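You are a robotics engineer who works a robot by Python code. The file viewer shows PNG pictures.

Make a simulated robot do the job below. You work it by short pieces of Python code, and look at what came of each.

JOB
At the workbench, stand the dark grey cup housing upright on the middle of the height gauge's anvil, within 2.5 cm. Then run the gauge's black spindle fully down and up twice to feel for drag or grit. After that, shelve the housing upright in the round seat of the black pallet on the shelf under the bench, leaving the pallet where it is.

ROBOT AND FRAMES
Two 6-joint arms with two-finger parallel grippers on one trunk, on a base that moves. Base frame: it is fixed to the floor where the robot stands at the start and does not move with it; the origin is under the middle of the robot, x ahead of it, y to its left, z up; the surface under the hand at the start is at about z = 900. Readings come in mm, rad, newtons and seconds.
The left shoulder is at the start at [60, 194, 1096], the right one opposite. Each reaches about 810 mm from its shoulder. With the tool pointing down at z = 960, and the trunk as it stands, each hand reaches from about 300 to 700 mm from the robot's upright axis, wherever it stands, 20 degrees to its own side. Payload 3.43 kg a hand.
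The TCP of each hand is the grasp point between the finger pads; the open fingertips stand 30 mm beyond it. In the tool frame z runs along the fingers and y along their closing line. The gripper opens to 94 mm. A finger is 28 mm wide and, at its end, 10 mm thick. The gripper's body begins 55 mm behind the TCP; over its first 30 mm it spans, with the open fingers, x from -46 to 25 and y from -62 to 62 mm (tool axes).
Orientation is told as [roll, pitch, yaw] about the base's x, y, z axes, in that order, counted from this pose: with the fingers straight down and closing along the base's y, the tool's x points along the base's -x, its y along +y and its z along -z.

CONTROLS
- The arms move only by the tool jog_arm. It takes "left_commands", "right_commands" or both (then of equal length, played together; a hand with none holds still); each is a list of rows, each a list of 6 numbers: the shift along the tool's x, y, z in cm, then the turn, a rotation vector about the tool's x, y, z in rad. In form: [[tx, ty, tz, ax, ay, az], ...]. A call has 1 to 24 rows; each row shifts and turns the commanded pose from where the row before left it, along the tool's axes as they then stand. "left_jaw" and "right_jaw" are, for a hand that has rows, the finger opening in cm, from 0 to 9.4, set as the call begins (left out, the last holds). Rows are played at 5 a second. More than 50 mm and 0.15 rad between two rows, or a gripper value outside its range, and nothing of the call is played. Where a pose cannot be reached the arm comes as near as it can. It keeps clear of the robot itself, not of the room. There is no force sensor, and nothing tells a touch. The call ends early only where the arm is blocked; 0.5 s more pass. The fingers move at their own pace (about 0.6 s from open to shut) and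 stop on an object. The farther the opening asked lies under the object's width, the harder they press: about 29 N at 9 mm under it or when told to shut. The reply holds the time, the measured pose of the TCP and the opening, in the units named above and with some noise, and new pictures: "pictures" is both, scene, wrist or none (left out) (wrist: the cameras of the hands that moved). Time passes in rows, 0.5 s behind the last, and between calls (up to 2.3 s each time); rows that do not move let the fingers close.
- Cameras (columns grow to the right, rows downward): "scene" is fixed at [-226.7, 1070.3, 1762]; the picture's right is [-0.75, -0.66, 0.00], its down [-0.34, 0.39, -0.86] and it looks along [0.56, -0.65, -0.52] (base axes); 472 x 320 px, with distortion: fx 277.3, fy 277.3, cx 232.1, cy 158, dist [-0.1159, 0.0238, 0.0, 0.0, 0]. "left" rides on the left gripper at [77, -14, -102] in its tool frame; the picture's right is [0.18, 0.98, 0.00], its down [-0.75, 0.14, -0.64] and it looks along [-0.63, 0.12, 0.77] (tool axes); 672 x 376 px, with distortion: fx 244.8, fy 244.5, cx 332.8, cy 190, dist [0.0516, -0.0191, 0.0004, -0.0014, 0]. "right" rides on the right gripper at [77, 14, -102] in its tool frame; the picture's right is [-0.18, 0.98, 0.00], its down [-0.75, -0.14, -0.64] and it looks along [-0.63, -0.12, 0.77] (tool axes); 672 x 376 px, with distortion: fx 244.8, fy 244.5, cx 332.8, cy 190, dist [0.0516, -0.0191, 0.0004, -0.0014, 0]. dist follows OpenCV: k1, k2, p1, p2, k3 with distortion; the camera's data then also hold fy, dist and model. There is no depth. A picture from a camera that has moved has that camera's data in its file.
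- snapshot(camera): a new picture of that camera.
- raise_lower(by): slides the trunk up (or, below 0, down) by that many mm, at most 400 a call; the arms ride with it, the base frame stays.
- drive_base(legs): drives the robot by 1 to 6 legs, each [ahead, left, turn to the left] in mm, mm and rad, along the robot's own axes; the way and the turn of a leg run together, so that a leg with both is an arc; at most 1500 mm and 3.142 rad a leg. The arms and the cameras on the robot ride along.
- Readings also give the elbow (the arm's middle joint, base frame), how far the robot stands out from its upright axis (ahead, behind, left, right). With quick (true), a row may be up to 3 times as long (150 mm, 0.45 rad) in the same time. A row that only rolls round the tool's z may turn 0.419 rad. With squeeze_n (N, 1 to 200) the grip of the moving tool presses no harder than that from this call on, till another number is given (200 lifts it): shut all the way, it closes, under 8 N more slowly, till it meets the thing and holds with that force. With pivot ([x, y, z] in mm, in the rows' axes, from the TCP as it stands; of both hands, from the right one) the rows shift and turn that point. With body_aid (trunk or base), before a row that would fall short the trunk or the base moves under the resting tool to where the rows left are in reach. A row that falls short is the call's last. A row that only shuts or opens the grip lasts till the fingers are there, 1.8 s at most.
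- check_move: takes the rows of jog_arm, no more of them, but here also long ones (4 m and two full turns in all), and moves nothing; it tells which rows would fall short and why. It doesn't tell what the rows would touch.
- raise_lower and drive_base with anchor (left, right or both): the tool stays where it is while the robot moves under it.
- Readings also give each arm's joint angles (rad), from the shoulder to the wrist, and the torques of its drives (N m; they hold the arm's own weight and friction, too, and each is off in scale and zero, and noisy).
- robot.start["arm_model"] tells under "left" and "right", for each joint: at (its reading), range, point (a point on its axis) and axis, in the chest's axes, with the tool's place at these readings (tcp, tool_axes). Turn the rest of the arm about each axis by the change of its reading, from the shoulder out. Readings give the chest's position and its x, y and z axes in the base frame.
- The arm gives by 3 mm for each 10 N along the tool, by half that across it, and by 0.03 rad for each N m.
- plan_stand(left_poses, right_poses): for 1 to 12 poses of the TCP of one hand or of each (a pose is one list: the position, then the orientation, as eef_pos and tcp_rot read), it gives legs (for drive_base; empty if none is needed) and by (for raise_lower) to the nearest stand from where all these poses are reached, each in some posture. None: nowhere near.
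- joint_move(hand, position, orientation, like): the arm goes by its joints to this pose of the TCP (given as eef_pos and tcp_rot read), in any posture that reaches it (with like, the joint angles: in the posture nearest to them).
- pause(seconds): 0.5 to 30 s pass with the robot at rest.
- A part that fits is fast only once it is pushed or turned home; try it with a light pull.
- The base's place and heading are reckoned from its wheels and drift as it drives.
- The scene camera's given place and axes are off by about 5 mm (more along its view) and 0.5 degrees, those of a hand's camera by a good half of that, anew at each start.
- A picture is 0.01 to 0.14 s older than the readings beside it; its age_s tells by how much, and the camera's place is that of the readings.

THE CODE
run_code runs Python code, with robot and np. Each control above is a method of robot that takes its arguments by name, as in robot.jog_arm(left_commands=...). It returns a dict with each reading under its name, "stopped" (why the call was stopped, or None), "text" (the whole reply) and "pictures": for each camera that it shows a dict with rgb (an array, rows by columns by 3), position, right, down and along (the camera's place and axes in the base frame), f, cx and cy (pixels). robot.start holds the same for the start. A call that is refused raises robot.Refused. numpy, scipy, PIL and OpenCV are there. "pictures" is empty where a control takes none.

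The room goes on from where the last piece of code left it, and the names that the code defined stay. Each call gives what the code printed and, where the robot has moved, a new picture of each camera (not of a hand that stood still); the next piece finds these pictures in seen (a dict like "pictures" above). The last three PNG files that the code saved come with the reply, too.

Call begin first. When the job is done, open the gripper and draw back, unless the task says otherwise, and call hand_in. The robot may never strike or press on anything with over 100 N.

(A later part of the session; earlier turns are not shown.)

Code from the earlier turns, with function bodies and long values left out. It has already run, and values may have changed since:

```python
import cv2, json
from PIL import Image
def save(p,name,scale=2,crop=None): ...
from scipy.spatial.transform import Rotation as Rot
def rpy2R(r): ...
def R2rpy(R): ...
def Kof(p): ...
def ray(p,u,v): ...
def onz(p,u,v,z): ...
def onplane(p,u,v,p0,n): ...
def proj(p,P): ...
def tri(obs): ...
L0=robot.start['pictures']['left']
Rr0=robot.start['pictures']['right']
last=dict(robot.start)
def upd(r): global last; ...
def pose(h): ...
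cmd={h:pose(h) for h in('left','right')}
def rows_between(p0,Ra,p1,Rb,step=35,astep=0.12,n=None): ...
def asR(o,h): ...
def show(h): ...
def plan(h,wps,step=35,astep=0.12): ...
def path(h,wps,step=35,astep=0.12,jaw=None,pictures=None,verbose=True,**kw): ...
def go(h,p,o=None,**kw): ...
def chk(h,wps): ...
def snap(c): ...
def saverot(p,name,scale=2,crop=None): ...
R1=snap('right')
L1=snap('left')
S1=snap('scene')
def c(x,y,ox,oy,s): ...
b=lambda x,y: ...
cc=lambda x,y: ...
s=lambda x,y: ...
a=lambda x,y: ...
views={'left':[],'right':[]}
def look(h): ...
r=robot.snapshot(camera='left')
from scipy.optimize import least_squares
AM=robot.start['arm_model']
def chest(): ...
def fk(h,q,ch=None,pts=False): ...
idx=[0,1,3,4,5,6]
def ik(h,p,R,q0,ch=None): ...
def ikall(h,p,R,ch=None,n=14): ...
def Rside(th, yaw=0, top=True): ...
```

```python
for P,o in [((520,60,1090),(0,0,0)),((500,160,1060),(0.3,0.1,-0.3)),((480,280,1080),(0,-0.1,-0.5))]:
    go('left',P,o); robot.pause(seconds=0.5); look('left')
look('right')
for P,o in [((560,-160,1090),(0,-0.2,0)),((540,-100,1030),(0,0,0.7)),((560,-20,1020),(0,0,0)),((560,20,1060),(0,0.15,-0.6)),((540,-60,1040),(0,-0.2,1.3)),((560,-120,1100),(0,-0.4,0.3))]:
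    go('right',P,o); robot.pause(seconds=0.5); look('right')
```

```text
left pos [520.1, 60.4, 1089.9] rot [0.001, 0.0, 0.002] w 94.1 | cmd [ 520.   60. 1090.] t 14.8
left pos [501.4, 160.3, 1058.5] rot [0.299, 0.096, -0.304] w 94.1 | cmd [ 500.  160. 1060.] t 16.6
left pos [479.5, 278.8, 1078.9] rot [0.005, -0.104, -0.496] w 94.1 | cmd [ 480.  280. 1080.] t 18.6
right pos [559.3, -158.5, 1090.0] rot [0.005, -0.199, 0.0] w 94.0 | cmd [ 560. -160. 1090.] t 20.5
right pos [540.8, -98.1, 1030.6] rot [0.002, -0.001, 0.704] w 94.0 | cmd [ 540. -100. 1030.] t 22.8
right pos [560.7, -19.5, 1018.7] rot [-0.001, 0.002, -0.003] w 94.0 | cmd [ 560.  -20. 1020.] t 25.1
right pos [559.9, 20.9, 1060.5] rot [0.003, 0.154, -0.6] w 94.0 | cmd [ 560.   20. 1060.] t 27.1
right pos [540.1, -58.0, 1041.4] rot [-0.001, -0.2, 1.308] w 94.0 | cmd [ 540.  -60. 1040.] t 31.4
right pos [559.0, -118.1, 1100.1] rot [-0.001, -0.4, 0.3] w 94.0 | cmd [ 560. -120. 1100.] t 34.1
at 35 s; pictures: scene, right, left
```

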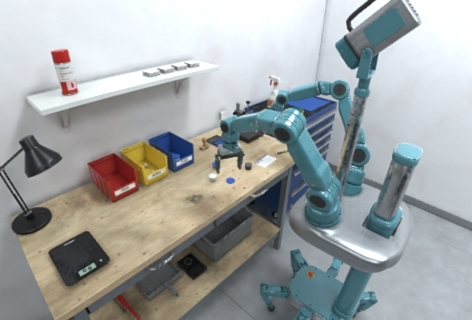

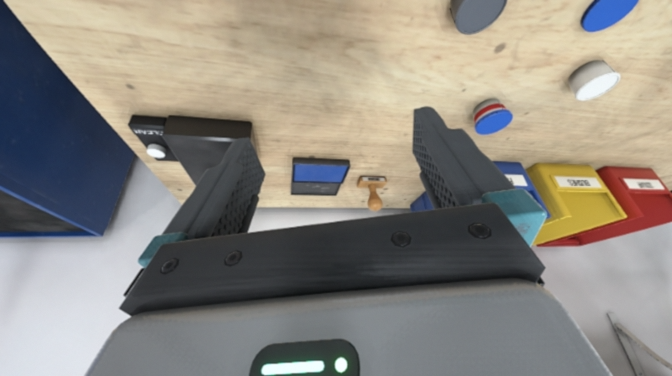

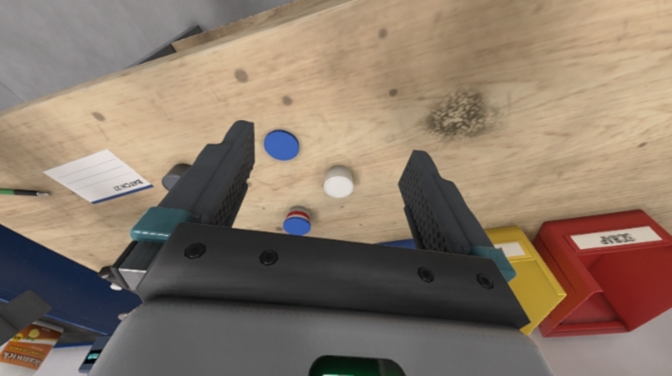

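```python
gm={}
gm['left']=np.array([(0,376),(80,376),(105,270),(130,215),(200,140),(235,112),(262,118),(262,222),(405,235),(392,180),(410,143),(432,148),(522,262),(535,330),(565,376)])
gm['right']=np.array([(75,376),(115,305),(135,250),(230,132),(255,132),(272,175),(258,226),(425,204),(405,150),(408,100),(440,100),(470,128),(555,208),(550,280),(620,376)])
def gmask(h):
    m=np.full((376,672),255,np.uint8);cv2.fillPoly(m,[gm[h].astype(np.int32)],0);return m
X0,X1,Y0,Y1=430,820,-360,480
gx,gy=np.meshgrid(np.arange(X0,X1),np.arange(Y0,Y1),indexing='ij')
G=np.stack([gx.ravel(),gy.ravel(),np.full(gx.size,900)],1).astype(float)
def fproj(p,P):
    P=np.atleast_2d(P)-np.array(p['position'])
    z=P@np.array(p['along']);x=P@np.array(p['right'])/z;y=P@np.array(p['down'])/z
    k1,k2,p1,p2,_=p['dist'];r2=x*x+y*y;d=1+k1*r2+k2*r2*r2
    u=(x*d+2*p1*x*y+p2*(r2+2*x*x))*p['f']+p['cx'];v=(y*d+p1*(r2+2*y*y)+2*p2*x*y)*p['fy']+p['cy']
    bad=(z<=0)|(r2>2.9);u[bad]=-999;v[bad]=-999
    return np.stack([u,v],1)
def ortho(p,h):
    uv=fproj(p,G).astype(np.float32);mx=uv[:,0].reshape(gx.shape);my=uv[:,1].reshape(gx.shape)
    im=cv2.remap(p['rgb'],mx,my,cv2.INTER_CUBIC);m=cv2.remap(gmask(h),mx,my,cv2.INTER_NEAREST)
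    dist=np.linalg.norm(G-p['position'],axis=1).reshape(gx.shape);hh=p['position'][2]-900
    m[(dist*dist/hh/245)>2.6]=0
    for (x,y,r) in ((565,28,50),(558,183,35),(655,222,50),(710,135,50)): cv2.circle(m,(y-Y0,x-X0),r,0,-1)
    m[(gx>725)&(gy<-170)]=0
    g=cv2.cvtColor(im,cv2.COLOR_RGB2GRAY).astype(np.float32);g=cv2.GaussianBlur(g,(0,0),1.0)-cv2.GaussianBlur(g,(0,0),6)
    return g,m,im
allv=[('left',L0),('right',Rr0)]+[(h,p) for h in views for p in views[h]]
O=[ortho(p,h) for h,p in allv]
M=[];w=16;sr=14
for i in range(len(allv)):
  for j in range(i+1,len(allv)):
    both=cv2.erode(O[i][1]&O[j][1],np.ones((2*w+9,2*w+9),np.uint8))
    for a in range(w+sr,X1-X0-w-sr,22):
      for b_ in range(w+sr,Y1-Y0-w-sr,22):
        if not both[a,b_]: continue
        t=O[i][0][a-w:a+w+1,b_-w:b_+w+1];sarea=O[j][0][a-w-sr:a+w+sr+1,b_-w-sr:b_+w+sr+1]
        cmap=cv2.matchTemplate(sarea,t,cv2.TM_CCOEFF_NORMED);_,mx,_,(u,v)=cv2.minMaxLoc(cmap)
        if mx<.75 or not(0<u<2*sr and 0<v<2*sr): continue
        cu=cmap[v,u-1]-2*mx+cmap[v,u+1];cv_=cmap[v-1,u]-2*mx+cmap[v+1,u]
        if cu>-0.02 or cv_>-0.02: continue
        du=-(cmap[v,u+1]-cmap[v,u-1])/2/cu;dv=-(cmap[v+1,u]-cmap[v-1,u])/2/cv_
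        M.append((i,j,X0+a,Y0+b_,X0+a+v+dv-sr,Y0+b_+u+du-sr))
M=np.array(M);print(len(M),np.bincount(M[:,:2].astype(int).ravel()),np.std(M[:,4:6]-M[:,2:4],0))
```

```text
1414 [114  21 316 272 139 199   8 333 228 169   0 194 203 160 121 163 188] [4.858 2.777]
at 35 s; pictures: none, as the robot has not moved
```

```python
def camR(p): 
    A=np.stack([p['right'],p['down'],p['along']],1);U,_,Vt=np.linalg.svd(A);return U@Vt
def corr(p,e):
    R=camR(p);q=dict(p);q['position']=np.array(p['position'])+R@e[:3];R2=R@Rot.from_rotvec(e[3:]).as_matrix()
    q['right'],q['down'],q['along']=R2.T;return q
I=M[:,0].astype(int);J=M[:,1].astype(int);nv=len(allv)
Rs=np.array([camR(p) for h,p in allv]);Ps=np.array([p['position'] for h,p in allv]);hi=np.array([0 if h=='left' else 1 for h,p in allv])
def dirs(K,XY):
    d=np.c_[XY,np.full(len(XY),900.)]-Ps[K];return np.einsum('nji,nj->ni',Rs[K],d)
dI=dirs(I,M[:,2:4]);dJ=dirs(J,M[:,4:6])
def res(x):
    he=x[:12].reshape(2,6);z=x[12];pv=x[13:].reshape(nv,6);e=he[hi]+pv
    P=Ps+np.einsum('nij,nj->ni',Rs,e[:,:3]);R=Rs@Rot.from_rotvec(e[:,3:]).as_matrix()
    def bp(K,d):
        dd=np.einsum('nij,nj->ni',R[K],d);return (P[K]+dd*((900+z-P[K,2])/dd[:,2])[:,None])[:,:2]
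    r=(bp(I,dI)-bp(J,dJ)).ravel()/1.0
    r=np.sign(r)*np.sqrt(2*(np.sqrt(1+r*r)-1))
    return np.r_[r,(he/[3,3,3,.006,.006,.006]).ravel(),z/5,(pv/[.8,.8,.8,.003,.003,.003]).ravel()]
sol=least_squares(res,np.zeros(13+6*nv),x_scale=np.r_[[1,1,1,.003,.003,.003]*2,1,[1,1,1,.003,.003,.003]*nv])
x=sol.x;print(x[:12].reshape(2,6)*[1,1,1,1000,1000,1000],x[12]);print(np.std(sol.fun[:2*len(M)]),np.median(np.abs(sol.fun[:2*len(M)])))
print(x[13:].reshape(nv,6).std(0)*[1,1,1,1000,1000,1000])
C=np.linalg.inv(sol.jac.T@sol.jac);print(np.sqrt(np.diag(C))[:13]*np.r_[[1,1,1,1000,1000,1000]*2,1])
HE={'left':x[:6],'right':x[6:12]}
cv_=[corr(p,HE[h]+x[13:].reshape(nv,6)[i]) for i,(h,p) in enumerate(allv)]
L1c=corr(L1,HE['left']);R1c=corr(R1,HE['right'])
b=lambda x,y:(R1c,*c(x,y,250,20,5))
cc=lambda x,y:(L1c,*c(x,y,0,150,5))
print('foot',tri([b(448,497),cc(457,522)]))
print('anvil FR top',tri([b(228,237),cc(312,193)]))
print('anvil FL top',tri([b(582,175),cc(725,250)]))
print('anvil FL bot',tri([b(567,68),cc(785,165)]))
print('screw BR',tri([b(348,461),cc(574,470)]))
print('disp',tri([b(378,660),cc(118,688)]),tri([b(557,633),cc(388,712)]))
```

```text
[[ 0.416 -2.476 -4.197  1.34   1.651  4.338]
 [ 0.129  2.983  0.975 -4.991 -0.143 -0.537]] -0.8991979842280388
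0.2887282060454909 0.08757289248574139
[0.466 0.479 0.59  1.143 1.133 1.015]
[0.705 0.859 0.871 1.465 1.797 1.759 0.664 0.847 0.867 1.652 1.867 1.859 1.079]
foot (array([ 792.921, -256.769, 1002.984]), [0.6, 0.6])
anvil FR top (array([ 738.169, -309.411,  933.73 ]), [0.1, 0.1])
anvil FL top (array([ 739.073, -201.903,  936.343]), [0.7, 0.7])
anvil FL bot (array([ 738.834, -201.596,  902.043]), [1.1, 1.1])
screw BR (array([ 887.996, -302.196,  938.878]), [0.4, 0.4])
disp (array([ 770.862, -284.631, 1061.299]), [0.9, 0.9]) (array([ 773.301, -227.476, 1061.167]), [1.1, 1.1])
at 35 s; pictures: none, as the robot has not moved
```

```python
def circ(c0,r,n=60):
    t=np.linspace(0,2*np.pi,n,endpoint=False);return np.c_[c0[0]+r*np.cos(t),c0[1]+r*np.sin(t),np.full(n,c0[2])]
sil=[]
for i,p in enumerate(cv_):
    uv=fproj(p,np.array([[558,28,917.]]))[0]
    if not(30<uv[0]<640 and 25<uv[1]<250): continue
    hull=cv2.convexHull(fproj(p,np.r_[circ((558,28,898),27),circ((558,28,940),27)]).astype(np.float32)).astype(np.int32)
    m=np.zeros((376,672),np.uint8);cv2.fillPoly(m,[hull],255)
    if (gmask(allv[i][0])[m>0]==0).any() or m[0].any(): continue
    red=p['rgb'][:,:,0].astype(float);th=(np.percentile(red[m>0],90)+np.percentile(red[m>0],30))/2
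    big=cv2.resize(red,None,fx=4,fy=4,interpolation=cv2.INTER_CUBIC);mb=cv2.resize(m,None,fx=4,fy=4,interpolation=cv2.INTER_NEAREST)
    cs,_=cv2.findContours(((big<th)&(mb>0)).astype(np.uint8),cv2.RETR_EXTERNAL,cv2.CHAIN_APPROX_NONE)
    k=max(cs,key=cv2.contourArea)[:,0,:];sil.append((i,(k+.5)/4-.5))
dirs_=np.c_[np.cos(np.arange(24)*np.pi/12),np.sin(np.arange(24)*np.pi/12)]
def rs(x):
    P=np.r_[circ((x[0],x[1],x[5]),x[3]),circ((x[0],x[1],x[2]),x[4])]
    return np.concatenate([(fproj(cv_[i],P)@dirs_.T).max(0)-(k@dirs_.T).max(0) for i,k in sil])
so=least_squares(rs,[558,28,935,18,20,900],loss='soft_l1');print([i for i,k in sil],so.x,np.std(so.fun))
def overlay(p,curves,name,scale=4,crop=None,rot=False,cols=None):
    crop=crop or (0,0,p['rgb'].shape[1],p['rgb'].shape[0])
    im=cv2.resize(p['rgb'][crop[1]:crop[3],crop[0]:crop[2]],None,fx=scale,fy=scale,interpolation=cv2.INTER_CUBIC).copy()
    for n,P in enumerate(curves):
        uv=(fproj(p,np.array(P,float))-crop[:2]+.5)*scale-.5
        cv2.polylines(im,[np.round(uv*8).astype(np.int32)],True,(cols[n] if cols else (255,0,0)),1,cv2.LINE_AA,3)
    Image.fromarray(im[::-1,::-1] if rot else im).save(name)
hx=so.x
overlay(cv_[6],[circ((hx[0],hx[1],hx[5]),hx[3]),circ(hx[:3],hx[4])],'a.png',8,(270,25,370,125),rot=True)
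an=[(738.5,-309.4,935),(738.5,-201.5,935),(900,-201.5,935),(900,-309.4,935)]
gz=[an,circ((795,-256,996),25),circ((795,-256,1160),15),circ((795,-256,1150),15)]
overlay(cv_[6],gz,'b.png',4,(20,60,220,300),rot=True)
overlay(R1c,gz,'c.png',5,(250,20,400,230),rot=True)
```

```text
[2, 4, 5, 6, 7, 14, 15] [560.074  28.63  925.033  19.257  22.618 895.616] 1.6011853997777779
at 35 s; pictures: a.png, b.png, c.png
```

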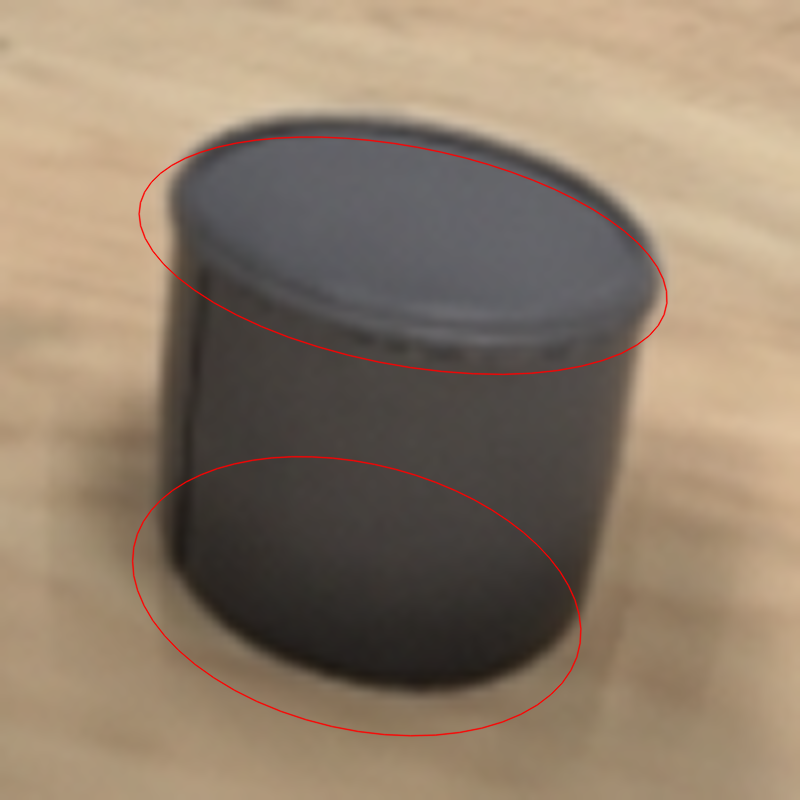

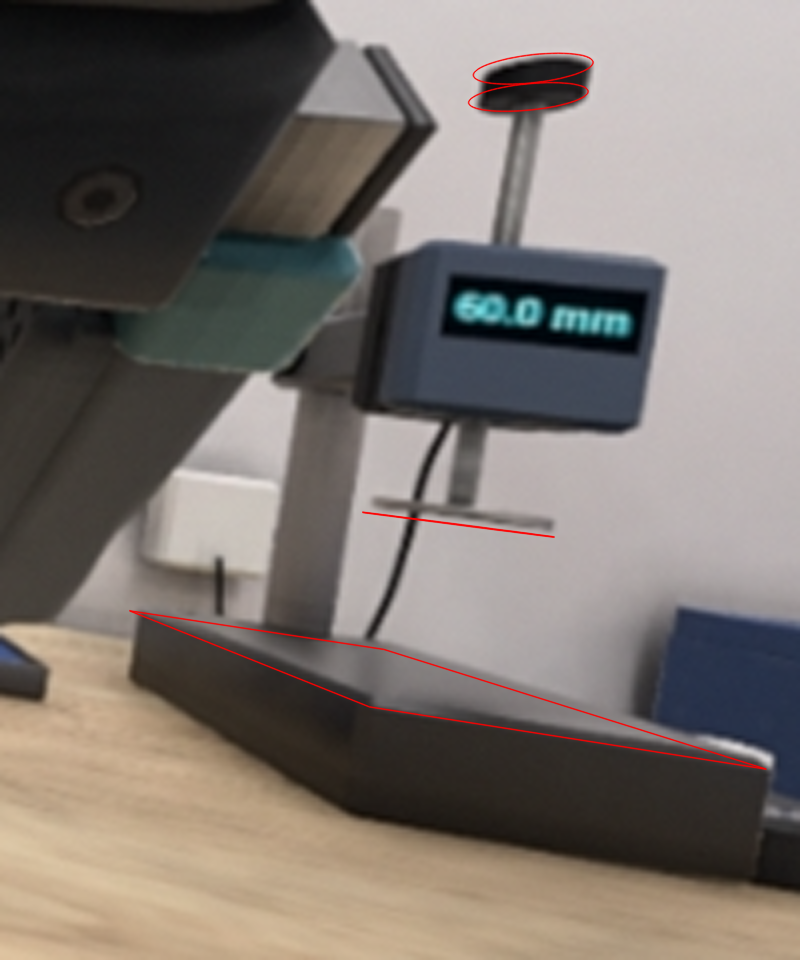

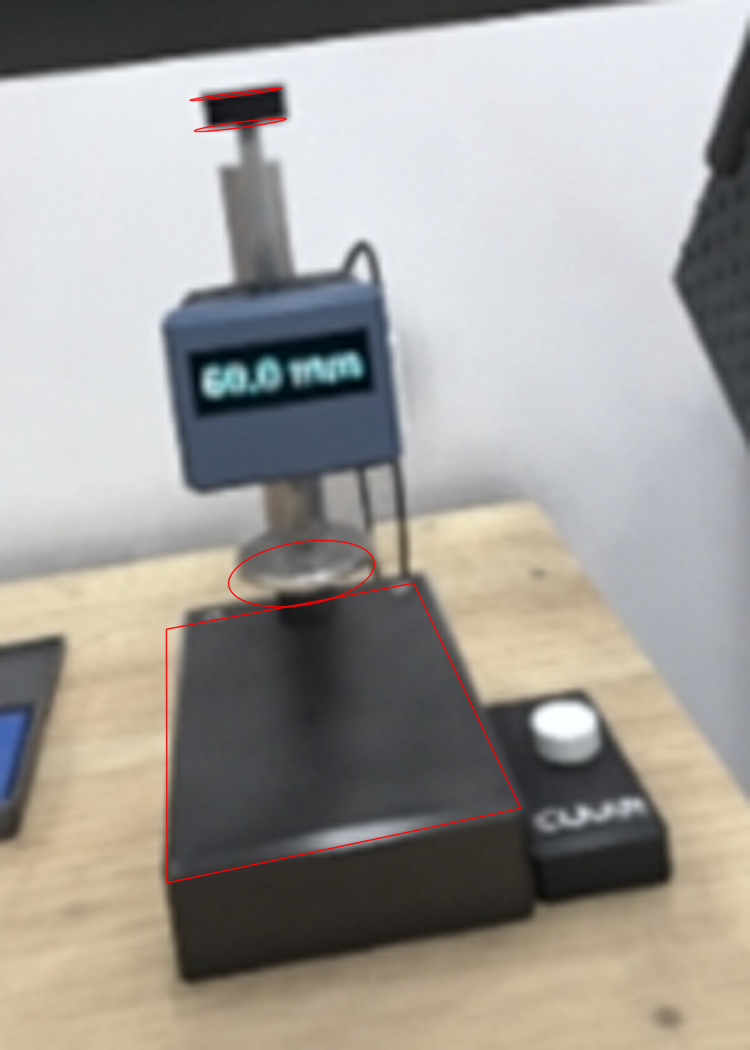

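```python
sil2=[]
for i,_ in sil:
    p=cv_[i]
    hull=cv2.convexHull(fproj(p,np.r_[circ((558,28,898),27),circ((558,28,940),27)]).astype(np.float32)).astype(np.int32)
    m=np.zeros((376,672),np.uint8);cv2.fillPoly(m,[hull],255)
    red=p['rgb'][:,:,0].astype(float);hi_=np.percentile(red[m>0],85);lo=np.percentile(red[m>0],20);th=lo+.35*(hi_-lo)
    big=cv2.resize(red,None,fx=4,fy=4,interpolation=cv2.INTER_CUBIC);mb=cv2.resize(m,None,fx=4,fy=4,interpolation=cv2.INTER_NEAREST)
    cs,_=cv2.findContours(((big<th)&(mb>0)).astype(np.uint8),cv2.RETR_EXTERNAL,cv2.CHAIN_APPROX_NONE)
    k=max(cs,key=cv2.contourArea)[:,0,:];sil2.append((i,(k+.5)/4-.5));print(i,lo,hi_)
sil=sil2
so=least_squares(rs,[558,28,935,18,20,900],loss='soft_l1');print(so.x,np.std(so.fun.reshape(len(sil),-1),1))
hx=so.x
for n,i in zip('abc',(6,14,3)):
    uv=fproj(cv_[i],np.array([[558,28,917.]]))[0].astype(int)
    overlay(cv_[i],[circ((hx[0],hx[1],hx[5]),hx[3]),circ(hx[:3],hx[4])],n+'.png',6,(uv[0]-50,max(0,uv[1]-50),uv[0]+50,uv[1]+50),rot=True)
```

```text
2 88.0 184.0
4 101.0 208.0
5 81.0 166.0
6 71.0 204.0
7 92.0 190.0
14 102.0 186.0
15 118.0 242.0
[559.021  28.26  926.728  18.438  21.33  898.893] [0.286 1.776 0.335 0.789 0.323 0.681 1.067]
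at 35 s; pictures: a.png, b.png, c.png
```

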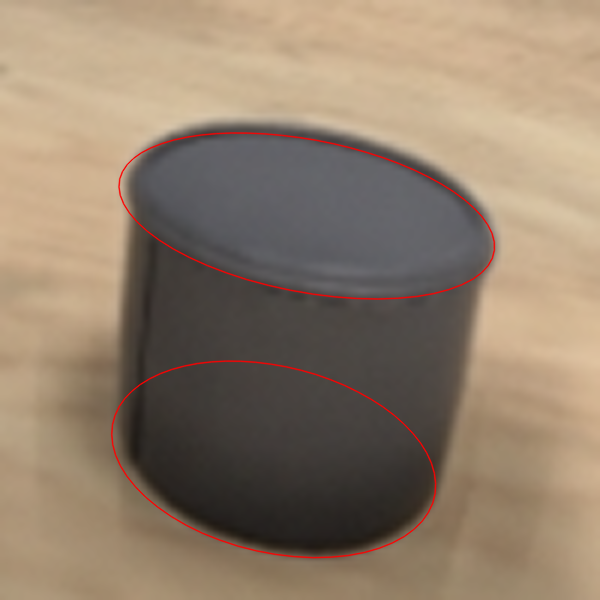

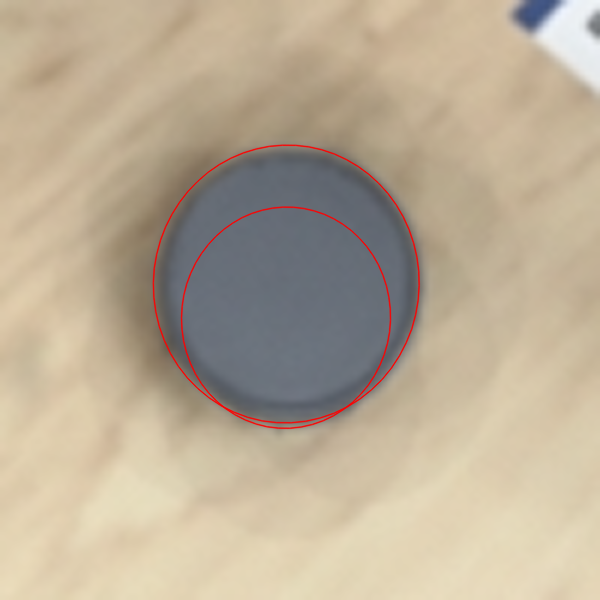

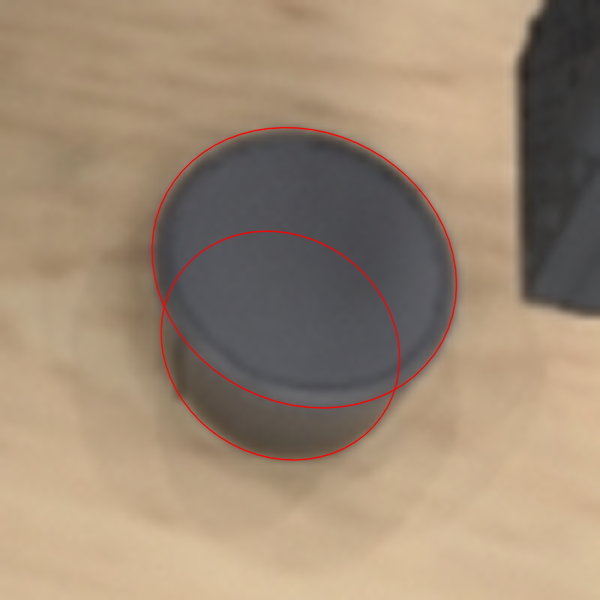

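```python
TH=np.radians(28);Rg=Rside(TH,0)
c0,Rc=chest();print(c0,last['right_joint angles'])
for dx,dz in ((0,0),(0,50),(60,0),(60,50)):
    print(dx,dz,[np.round(q,2).tolist() for q in ikall('right',(780,-256,967),Rg,(c0+[dx,0,dz],Rc),n=8)])
def jmove(h,p,R,like):
    q,e=ik(h,np.array(p,float),R,like);print('ik',np.round(q,2),round(e,2))
    r=upd(robot.joint_move(hand=h,position=[float(v) for v in p],orientation=[float(v) for v in R2rpy(R)],like=[float(v) for v in q]))
    cmd[h]=(np.array(p,float),R) if not r.get('stopped') else pose(h)
    show(h);print(last[h+'_joint angles']);return r
r=jmove('right',(520,-40,1080),Rg,[-0.5,0.8,0,2,0.79,-0.99,2.64])
print(r['text'])
```

```text
[  -0.6    0.6 1094.5] [-0.264, 0.469, 0.0, 1.604, -0.433, 0.791, 0.161]
0 0 [[0.13, 1.05, 0.0, 1.14, -2.86, 0.17, -0.65], [0.13, 1.05, 0.0, 1.14, 0.29, -0.17, 2.49]]
0 50 [[0.16, 1.16, 0.0, 1.1, 0.09, -0.23, 2.67]]
60 0 [[0.14, 0.88, 0.0, 1.52, 0.09, -0.37, 2.68]]
60 50 [[0.18, 0.99, 0.0, 1.49, 0.01, -0.45, 2.75]]
ik [-0.55  0.49  0.    2.23  0.96 -0.83  2.36] 0.0
right pos [520.5, -39.3, 1079.4] rot [-0.007, 1.081, 3.137] w 94.0 | cmd [ 520.  -40. 1080.] t 37.6
[-0.552, 0.489, 0.0, 2.231, 0.948, -0.826, 2.372]
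clock: 37.6
left_eef_pos: [480.0, 278.2, 1079.9]
left_tcp_rot: [0.007, -0.105, -0.496]
left_gripper_width: 94.1
left_joint angles: [0.059, 0.309, 0.0, 1.688, -0.344, 1.054, -0.412]
left_joint torques: [-3.49, -10.74, 0.05, -4.07, 0.18, -0.08, -0.1]
left_elbow: [191.1, 302.2, 1367.4]
right_eef_pos: [520.5, -39.3, 1079.4]
right_tcp_rot: [-0.007, 1.081, 3.137]
right_gripper_width: 94.0
right_joint angles: [-0.552, 0.489, 0.0, 2.231, 0.948, -0.826, 2.372]
right_joint torques: [-3.56, -7.09, -0.12, -4.48, -0.57, -1.13, -0.07]
right_elbow: [215.5, -194.5, 1377.5]
trunk travel left (down, up): [-525.0, 65.0]
robot x, y, heading: [1.1, 1.2, 0.005]
stands out: [553.0, 303.0, 363.0, 356.0]
chest position: [-0.4, 0.6, 1094.5]
chest axes: [[1.0, 0.0, 0.0], [0.0, 1.0, 0.0001], [0.0, -0.0001, 1.0]]
at 38 s; pictures: scene, right
```

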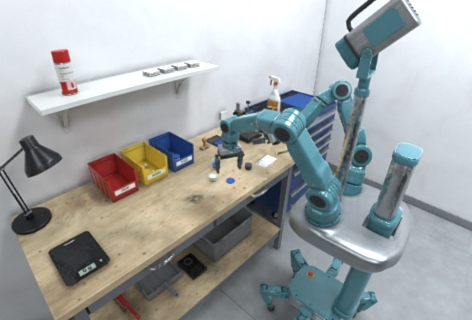

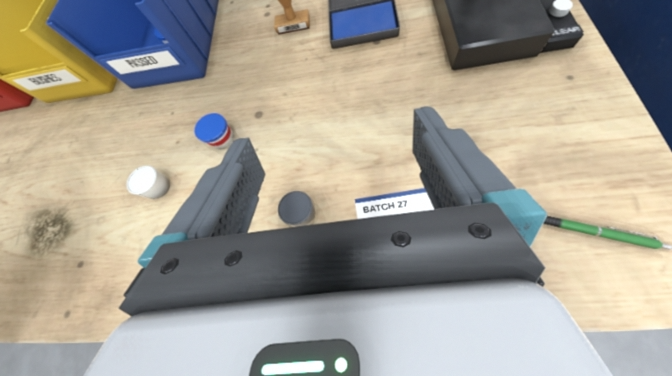

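```python
def sim(h,wps,ch=None,step=35,astep=0.12,q=None,start=None):
    p,R=start or cmd[h];q=np.array(last[h+'_joint angles']) if q is None else q
    for w in wps:
        p1=np.array(w[0],float);R1=R if w[1] is None else asR(w[1],h)
        rv=Rot.from_matrix(R.T@R1).as_rotvec();n=max(1,int(np.ceil(max(np.linalg.norm(p1-p)/step,np.linalg.norm(rv)/astep))))
        mx=0;me=0
        for i in range(1,n+1):
            q2,e=ik(h,p+(p1-p)*i/n,R@Rot.from_rotvec(rv*i/n).as_matrix(),q,ch);mx=max(mx,np.abs(q2-q).max());me=max(me,e);q=q2
        P=fk(h,q,ch,True)[2]
        print(p1,np.round(q,2),'maxstep %.2f err %.1f'%(mx,me),'elbow',np.round(P[3]),'wrist',np.round(P[5]));p,R=p1,R1
    return q
sim('left',[((540,230,1020),(0,-0.55,-1.45))])
sim('right',[((500,28,990),Rg),((542,28,931),Rg)])
```

```text
[ 540.  230. 1020.] [ 0.21  0.61  0.    1.44  0.23  1.08 -1.78] maxstep 0.16 err 0.0 elbow [ 267.  319. 1306.] wrist [ 527.  336. 1195.]
[500.  28. 990.] [-0.67  0.83  0.    2.18  0.91 -1.03  2.63] maxstep 0.09 err 0.0 elbow [ 262. -108. 1328.] wrist [ 319.   28. 1086.]
[542.  28. 931.] [-0.55  1.02  0.    2.02  0.77 -1.04  2.67] maxstep 0.07 err 0.0 elbow [ 307.  -98. 1275.] wrist [ 361.   28. 1027.]
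at 38 s; pictures: none, as the robot has not moved
```

```python
def lk(h): 
    p=look(h);q=corr(p,HE[h]);return q
go('left',(540,230,1020),(0,-0.55,-1.45))
path('right',[((510,28,1000),Rg),((525,28,955),Rg)])
pl=lk('left');pr=lk('right')
H=np.array([559,28.3,899.5])
def hous(H): return [circ(H,17.5),circ(H+[0,0,28.5],20.5)]
def grip(h,wd=None,ps=None):
    p,R=ps or pose(h);wd=last[h+'_gripper_width'] if wd is None else wd;out=[]
    for s_ in(1,-1): out.append(p+np.array([(-14,s_*wd/2,-30),(-14,s_*wd/2,30),(14,s_*wd/2,30),(14,s_*wd/2,-30)])@R.T)
    for s_ in(1,-1): out.append(p+np.array([(-46,s_*62,-55),(25,s_*62,-55),(25,s_*62,-85),(-46,s_*62,-85)])@R.T)
    return out
overlay(pl,hous(H)+grip('right'),'a.png',4,(220,20,480,240),rot=True)
overlay(pr,hous(H)+grip('right')[:2],'b.png',3,(150,0,520,260))
```

```text
left pos [538.6, 229.7, 1019.4] rot [0.004, -0.546, -1.453] w 94.1 | cmd [ 540.  230. 1020.] t 39.9
right pos [525.3, 26.4, 955.1] rot [-0.001, 1.082, -3.142] w 94.0 | cmd [525.  28. 955.] t 41.8
at 42 s; pictures: scene, right, left, a.png, b.png
```

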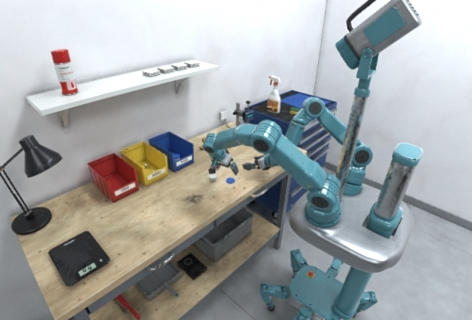

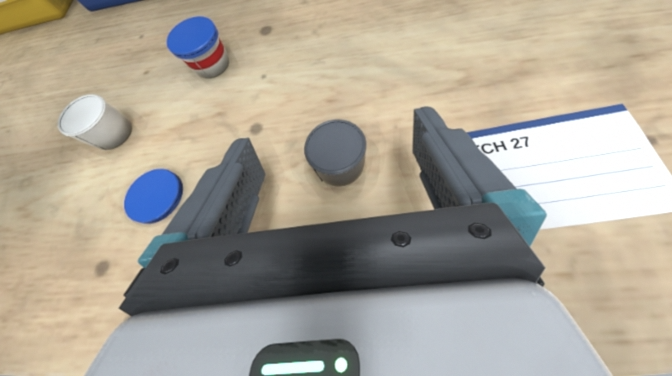

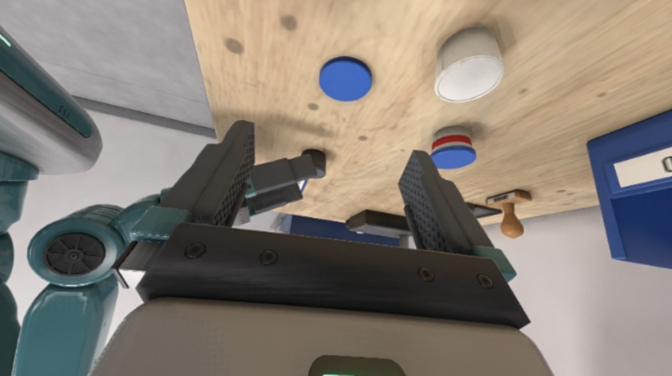

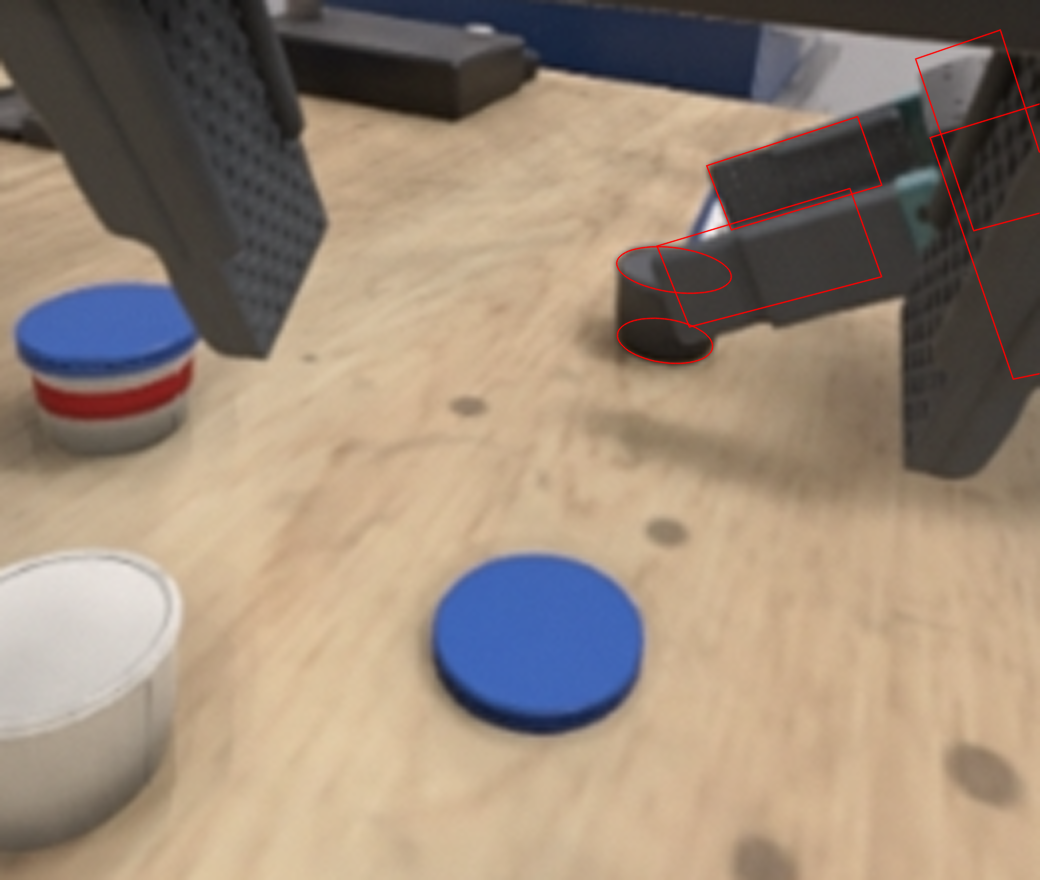

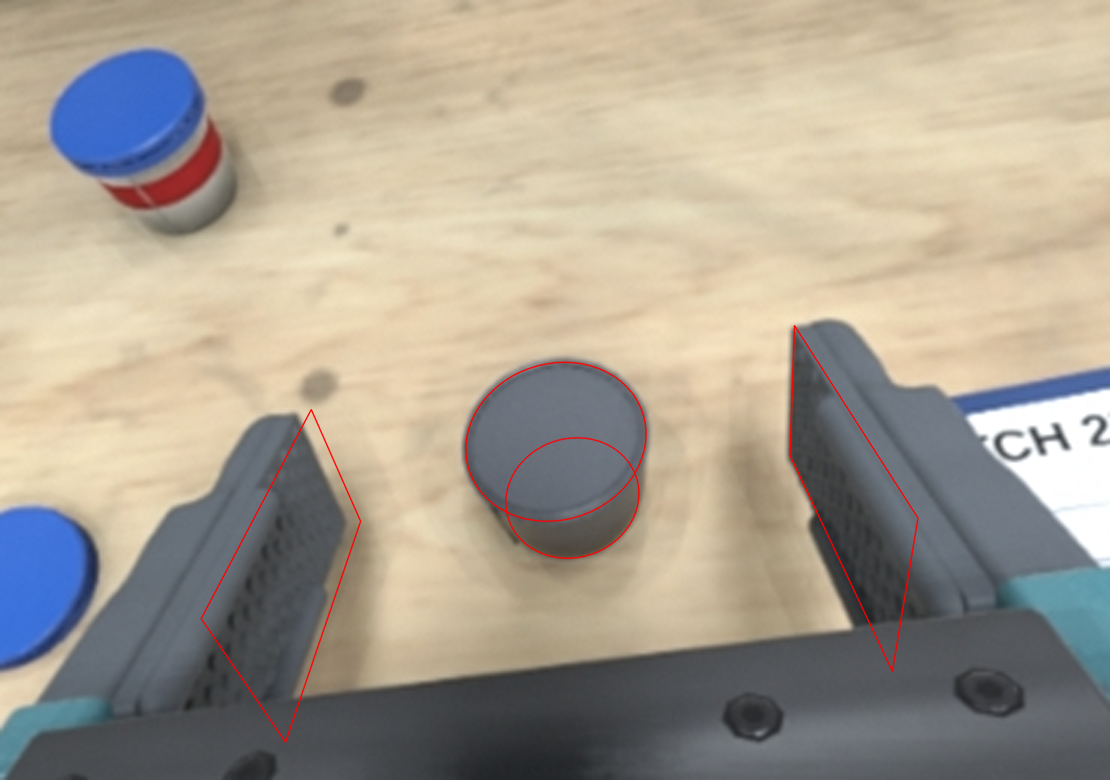

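```python
go('right',(542,28.5,931),Rg,step=10,jaw=7.0)
upd(robot.pause(seconds=0.5));show('right')
pl=lk('left');pr=lk('right')
overlay(pl,hous(H)+grip('right'),'a.png',6,(230,100,380,220),rot=True)
overlay(pr,hous(H)+grip('right')[:2],'b.png',3,(150,0,520,260))
```

```text
right pos [543.0, 29.2, 930.8] rot [-0.004, 1.082, 3.139] w 70.2 | cmd [542.   28.5 931. ] t 42.7
right pos [542.8, 29.5, 930.7] rot [-0.002, 1.082, 3.141] w 70.2 | cmd [542.   28.5 931. ] t 43.2
at 43 s; pictures: scene, right, a.png, b.png
```

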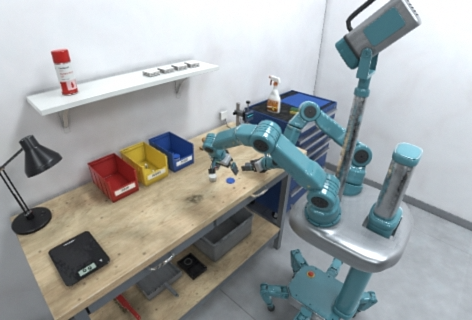

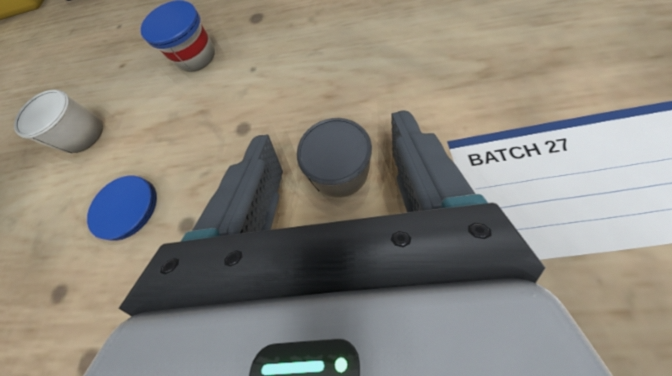

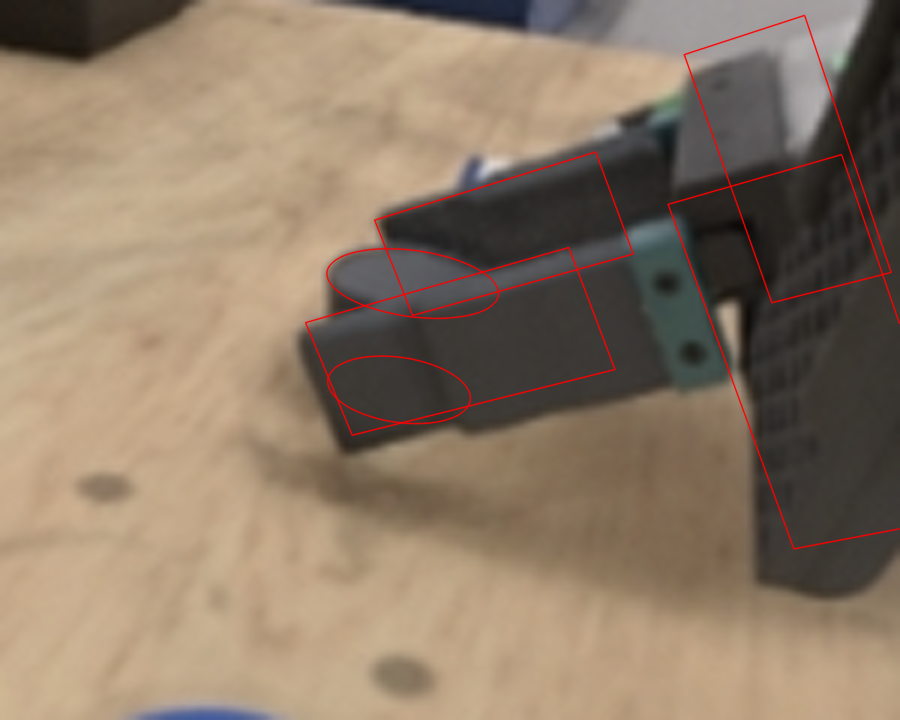

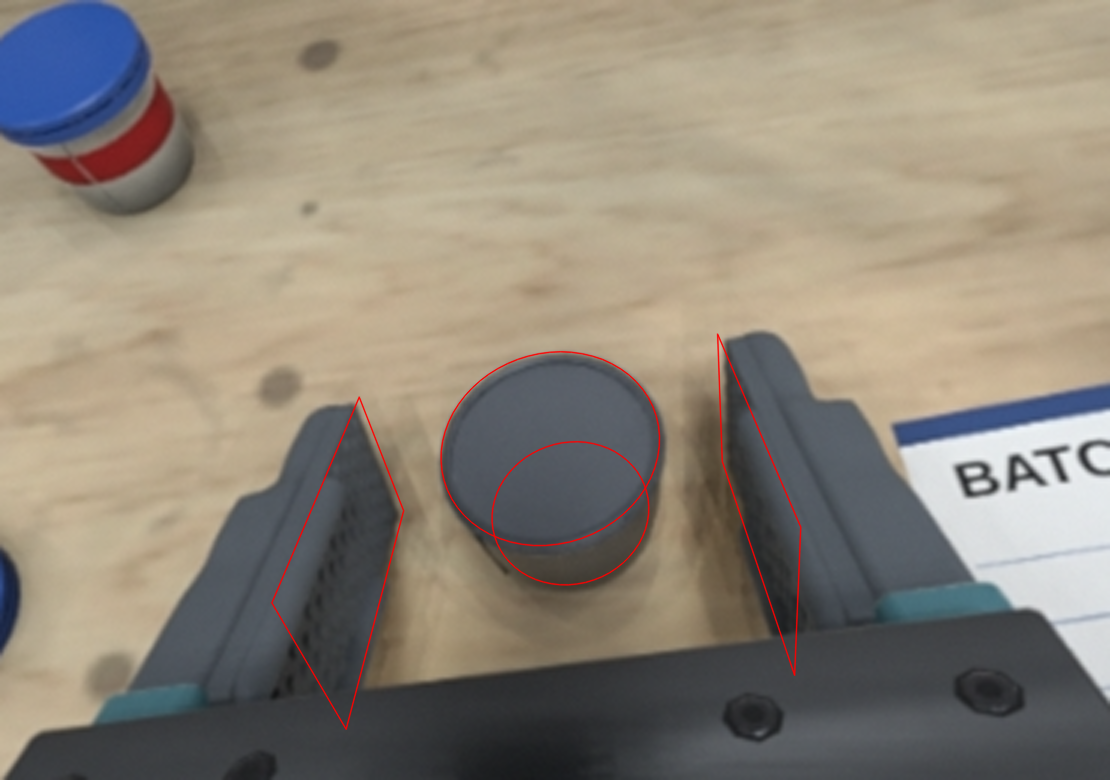

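```python
def jaw(h,w,n=4,**kw):
    r=upd(robot.jog_arm(**{h+'_commands':[[0]*6]*n,h+'_jaw':w},**kw));show(h);return r
jaw('right',0,n=5,squeeze_n=15)
pg=pose('right');pr0=lk('right')
go('right',(542,28.5,990),Rg,step=15)
pl=lk('left');pr=lk('right')
Hrel=Rg.T@(H-np.array([542.5,29,930.8]));print(Hrel)
Hn=pose('right')[0]+pose('right')[1]@Hrel
overlay(pl,hous(Hn)+grip('right'),'a.png',6,(230,120,380,240),rot=True)
overlay(pr,hous(Hn)+grip('right')[:2],'b.png',3,(150,0,520,260))
```

```text
right pos [542.6, 29.5, 930.3] rot [-0.002, 1.082, 3.141] w 41.2 | cmd [542.   28.5 931. ] t 45.6
right pos [542.4, 28.3, 989.6] rot [-0.002, 1.082, 3.141] w 41.2 | cmd [542.   28.5 990. ] t 46.9
[-19.89    0.7    29.263]
at 47 s; pictures: scene, right, a.png, b.png
```

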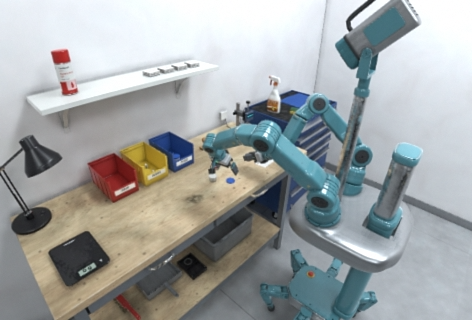

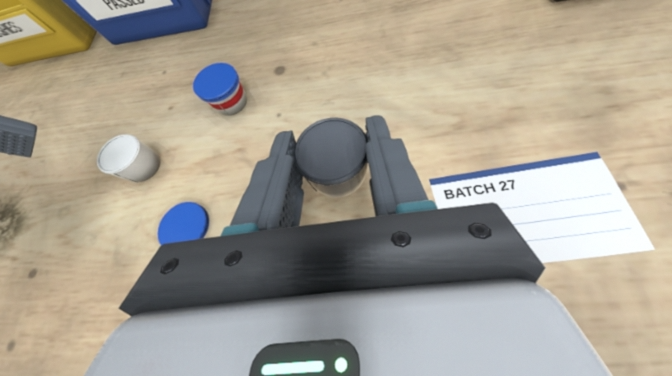

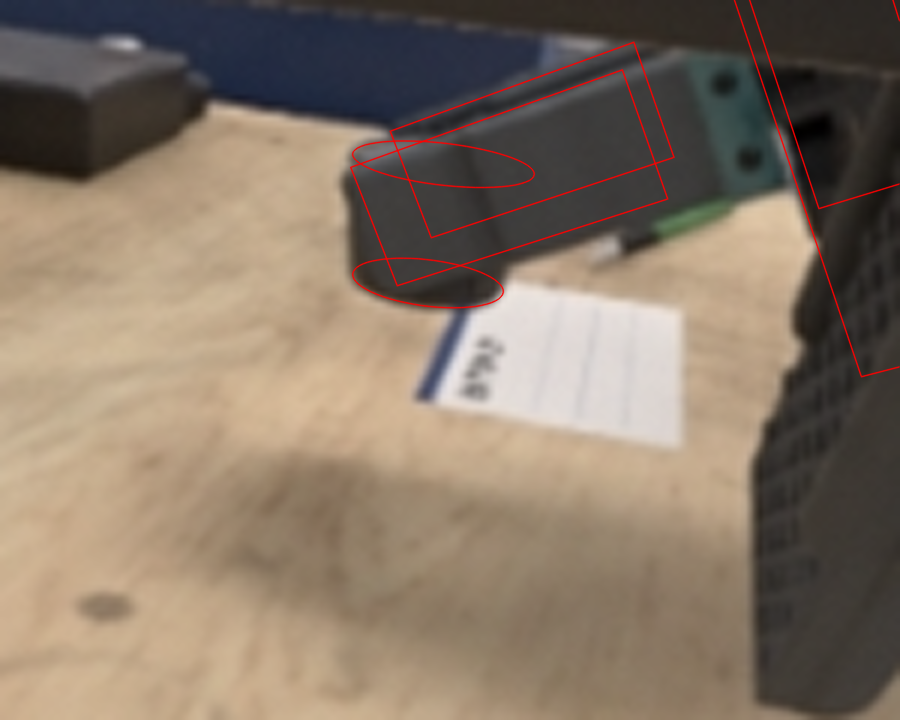

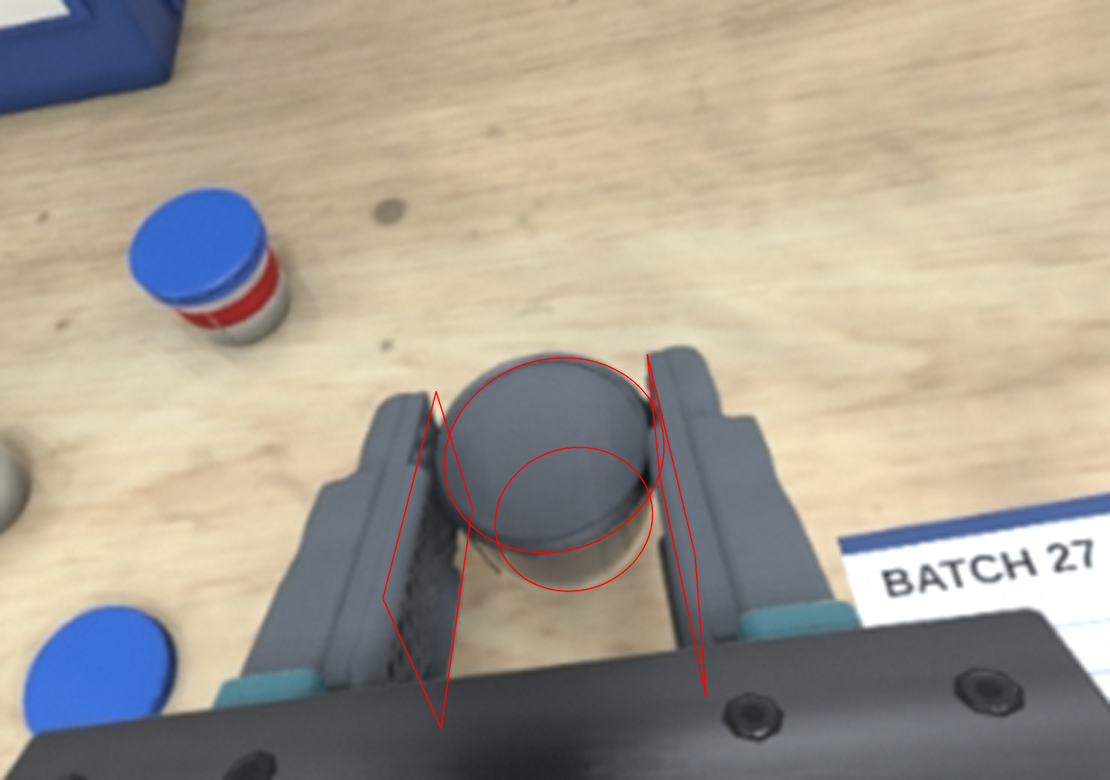

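```python
sim('right',[((600,-120,1010),Rg),((660,-256,1000),Rg),((700,-256,973),Rg),((780,-256,973),Rg),((780,-256,966),Rg)])
sim('left',[((580,180,1070),(0,-0.9,-1.2)),((700,-30,1040),(0,-1.1,-1.2))])
```

```text
[ 600. -120. 1010.] [-0.2   0.66  0.    2.08  0.51 -0.75  2.53] maxstep 0.08 err 0.0 elbow [ 279. -231. 1326.] wrist [ 419. -120. 1106.]
[ 660. -256. 1000.] [ 0.14  0.67  0.    1.83  0.08 -0.47  2.69] maxstep 0.10 err 0.0 elbow [ 284. -301. 1297.] wrist [ 479. -256. 1096.]
[ 700. -256.  973.] [ 0.15  0.82  0.    1.63  0.08 -0.42  2.7 ] maxstep 0.10 err 0.0 elbow [ 314. -294. 1262.] wrist [ 519. -256. 1069.]
[ 780. -256.  973.] [ 0.12  1.04  0.    1.14  0.32 -0.16  2.46] maxstep 0.18 err 0.0 elbow [ 351. -273. 1205.] wrist [ 599. -256. 1069.]
[ 780. -256.  966.] [ 0.13  1.05  0.    1.14  0.27 -0.17  2.5 ] maxstep 0.04 err 0.0 elbow [ 352. -273. 1201.] wrist [ 599. -256. 1062.]
[ 580.  180. 1070.] [ 0.19  0.59  0.    1.48  0.68  0.98 -1.81] maxstep 0.12 err 0.0 elbow [ 262.  317. 1311.] wrist [ 522.  330. 1197.]
[ 700.  -30. 1040.] [-0.11  1.15  0.    0.83  0.87  0.87 -1.64] maxstep 0.17 err 0.0 elbow [ 364.  197. 1198.] wrist [ 634.  140. 1133.]
at 47 s; pictures: none, as the robot has not moved
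```

```python
path('right',[((600,-120,1010),Rg),((660,-256,1000),Rg),((690,-256,985),Rg)],step=25)
path('left',[((580,180,1070),(0,-0.9,-1.2)),((700,-30,1040),(0,-1.1,-1.2))])
upd(robot.pause(seconds=0.5))
pl=lk('left');pr=lk('right')
Hn=pose('right')[0]+pose('right')[1]@Hrel
an=[(738.5,-309.4,935),(738.5,-201.5,935),(900,-203,935),(900,-311,935)]
gz=[an,circ((795,-256.5,999),24),circ((795,-256.5,1160),14),circ((795,-256.5,1149),14)]
overlay(pl,hous(Hn)+grip('right')+gz,'a.png',3,(150,0,520,260),rot=True)
overlay(pr,hous(Hn)+gz[:2],'b.png',3,(150,0,520,260))
```

```text
right pos [689.3, -256.6, 985.7] rot [-0.004, 1.082, 3.139] w 41.2 | cmd [ 690. -256.  985.] t 50.4
left pos [701.2, -28.8, 1036.8] rot [0.007, -1.102, -1.206] w 94.1 | cmd [ 700.  -30. 1040.] t 54.0
at 55 s; pictures: scene, right, left, a.png, b.png
```

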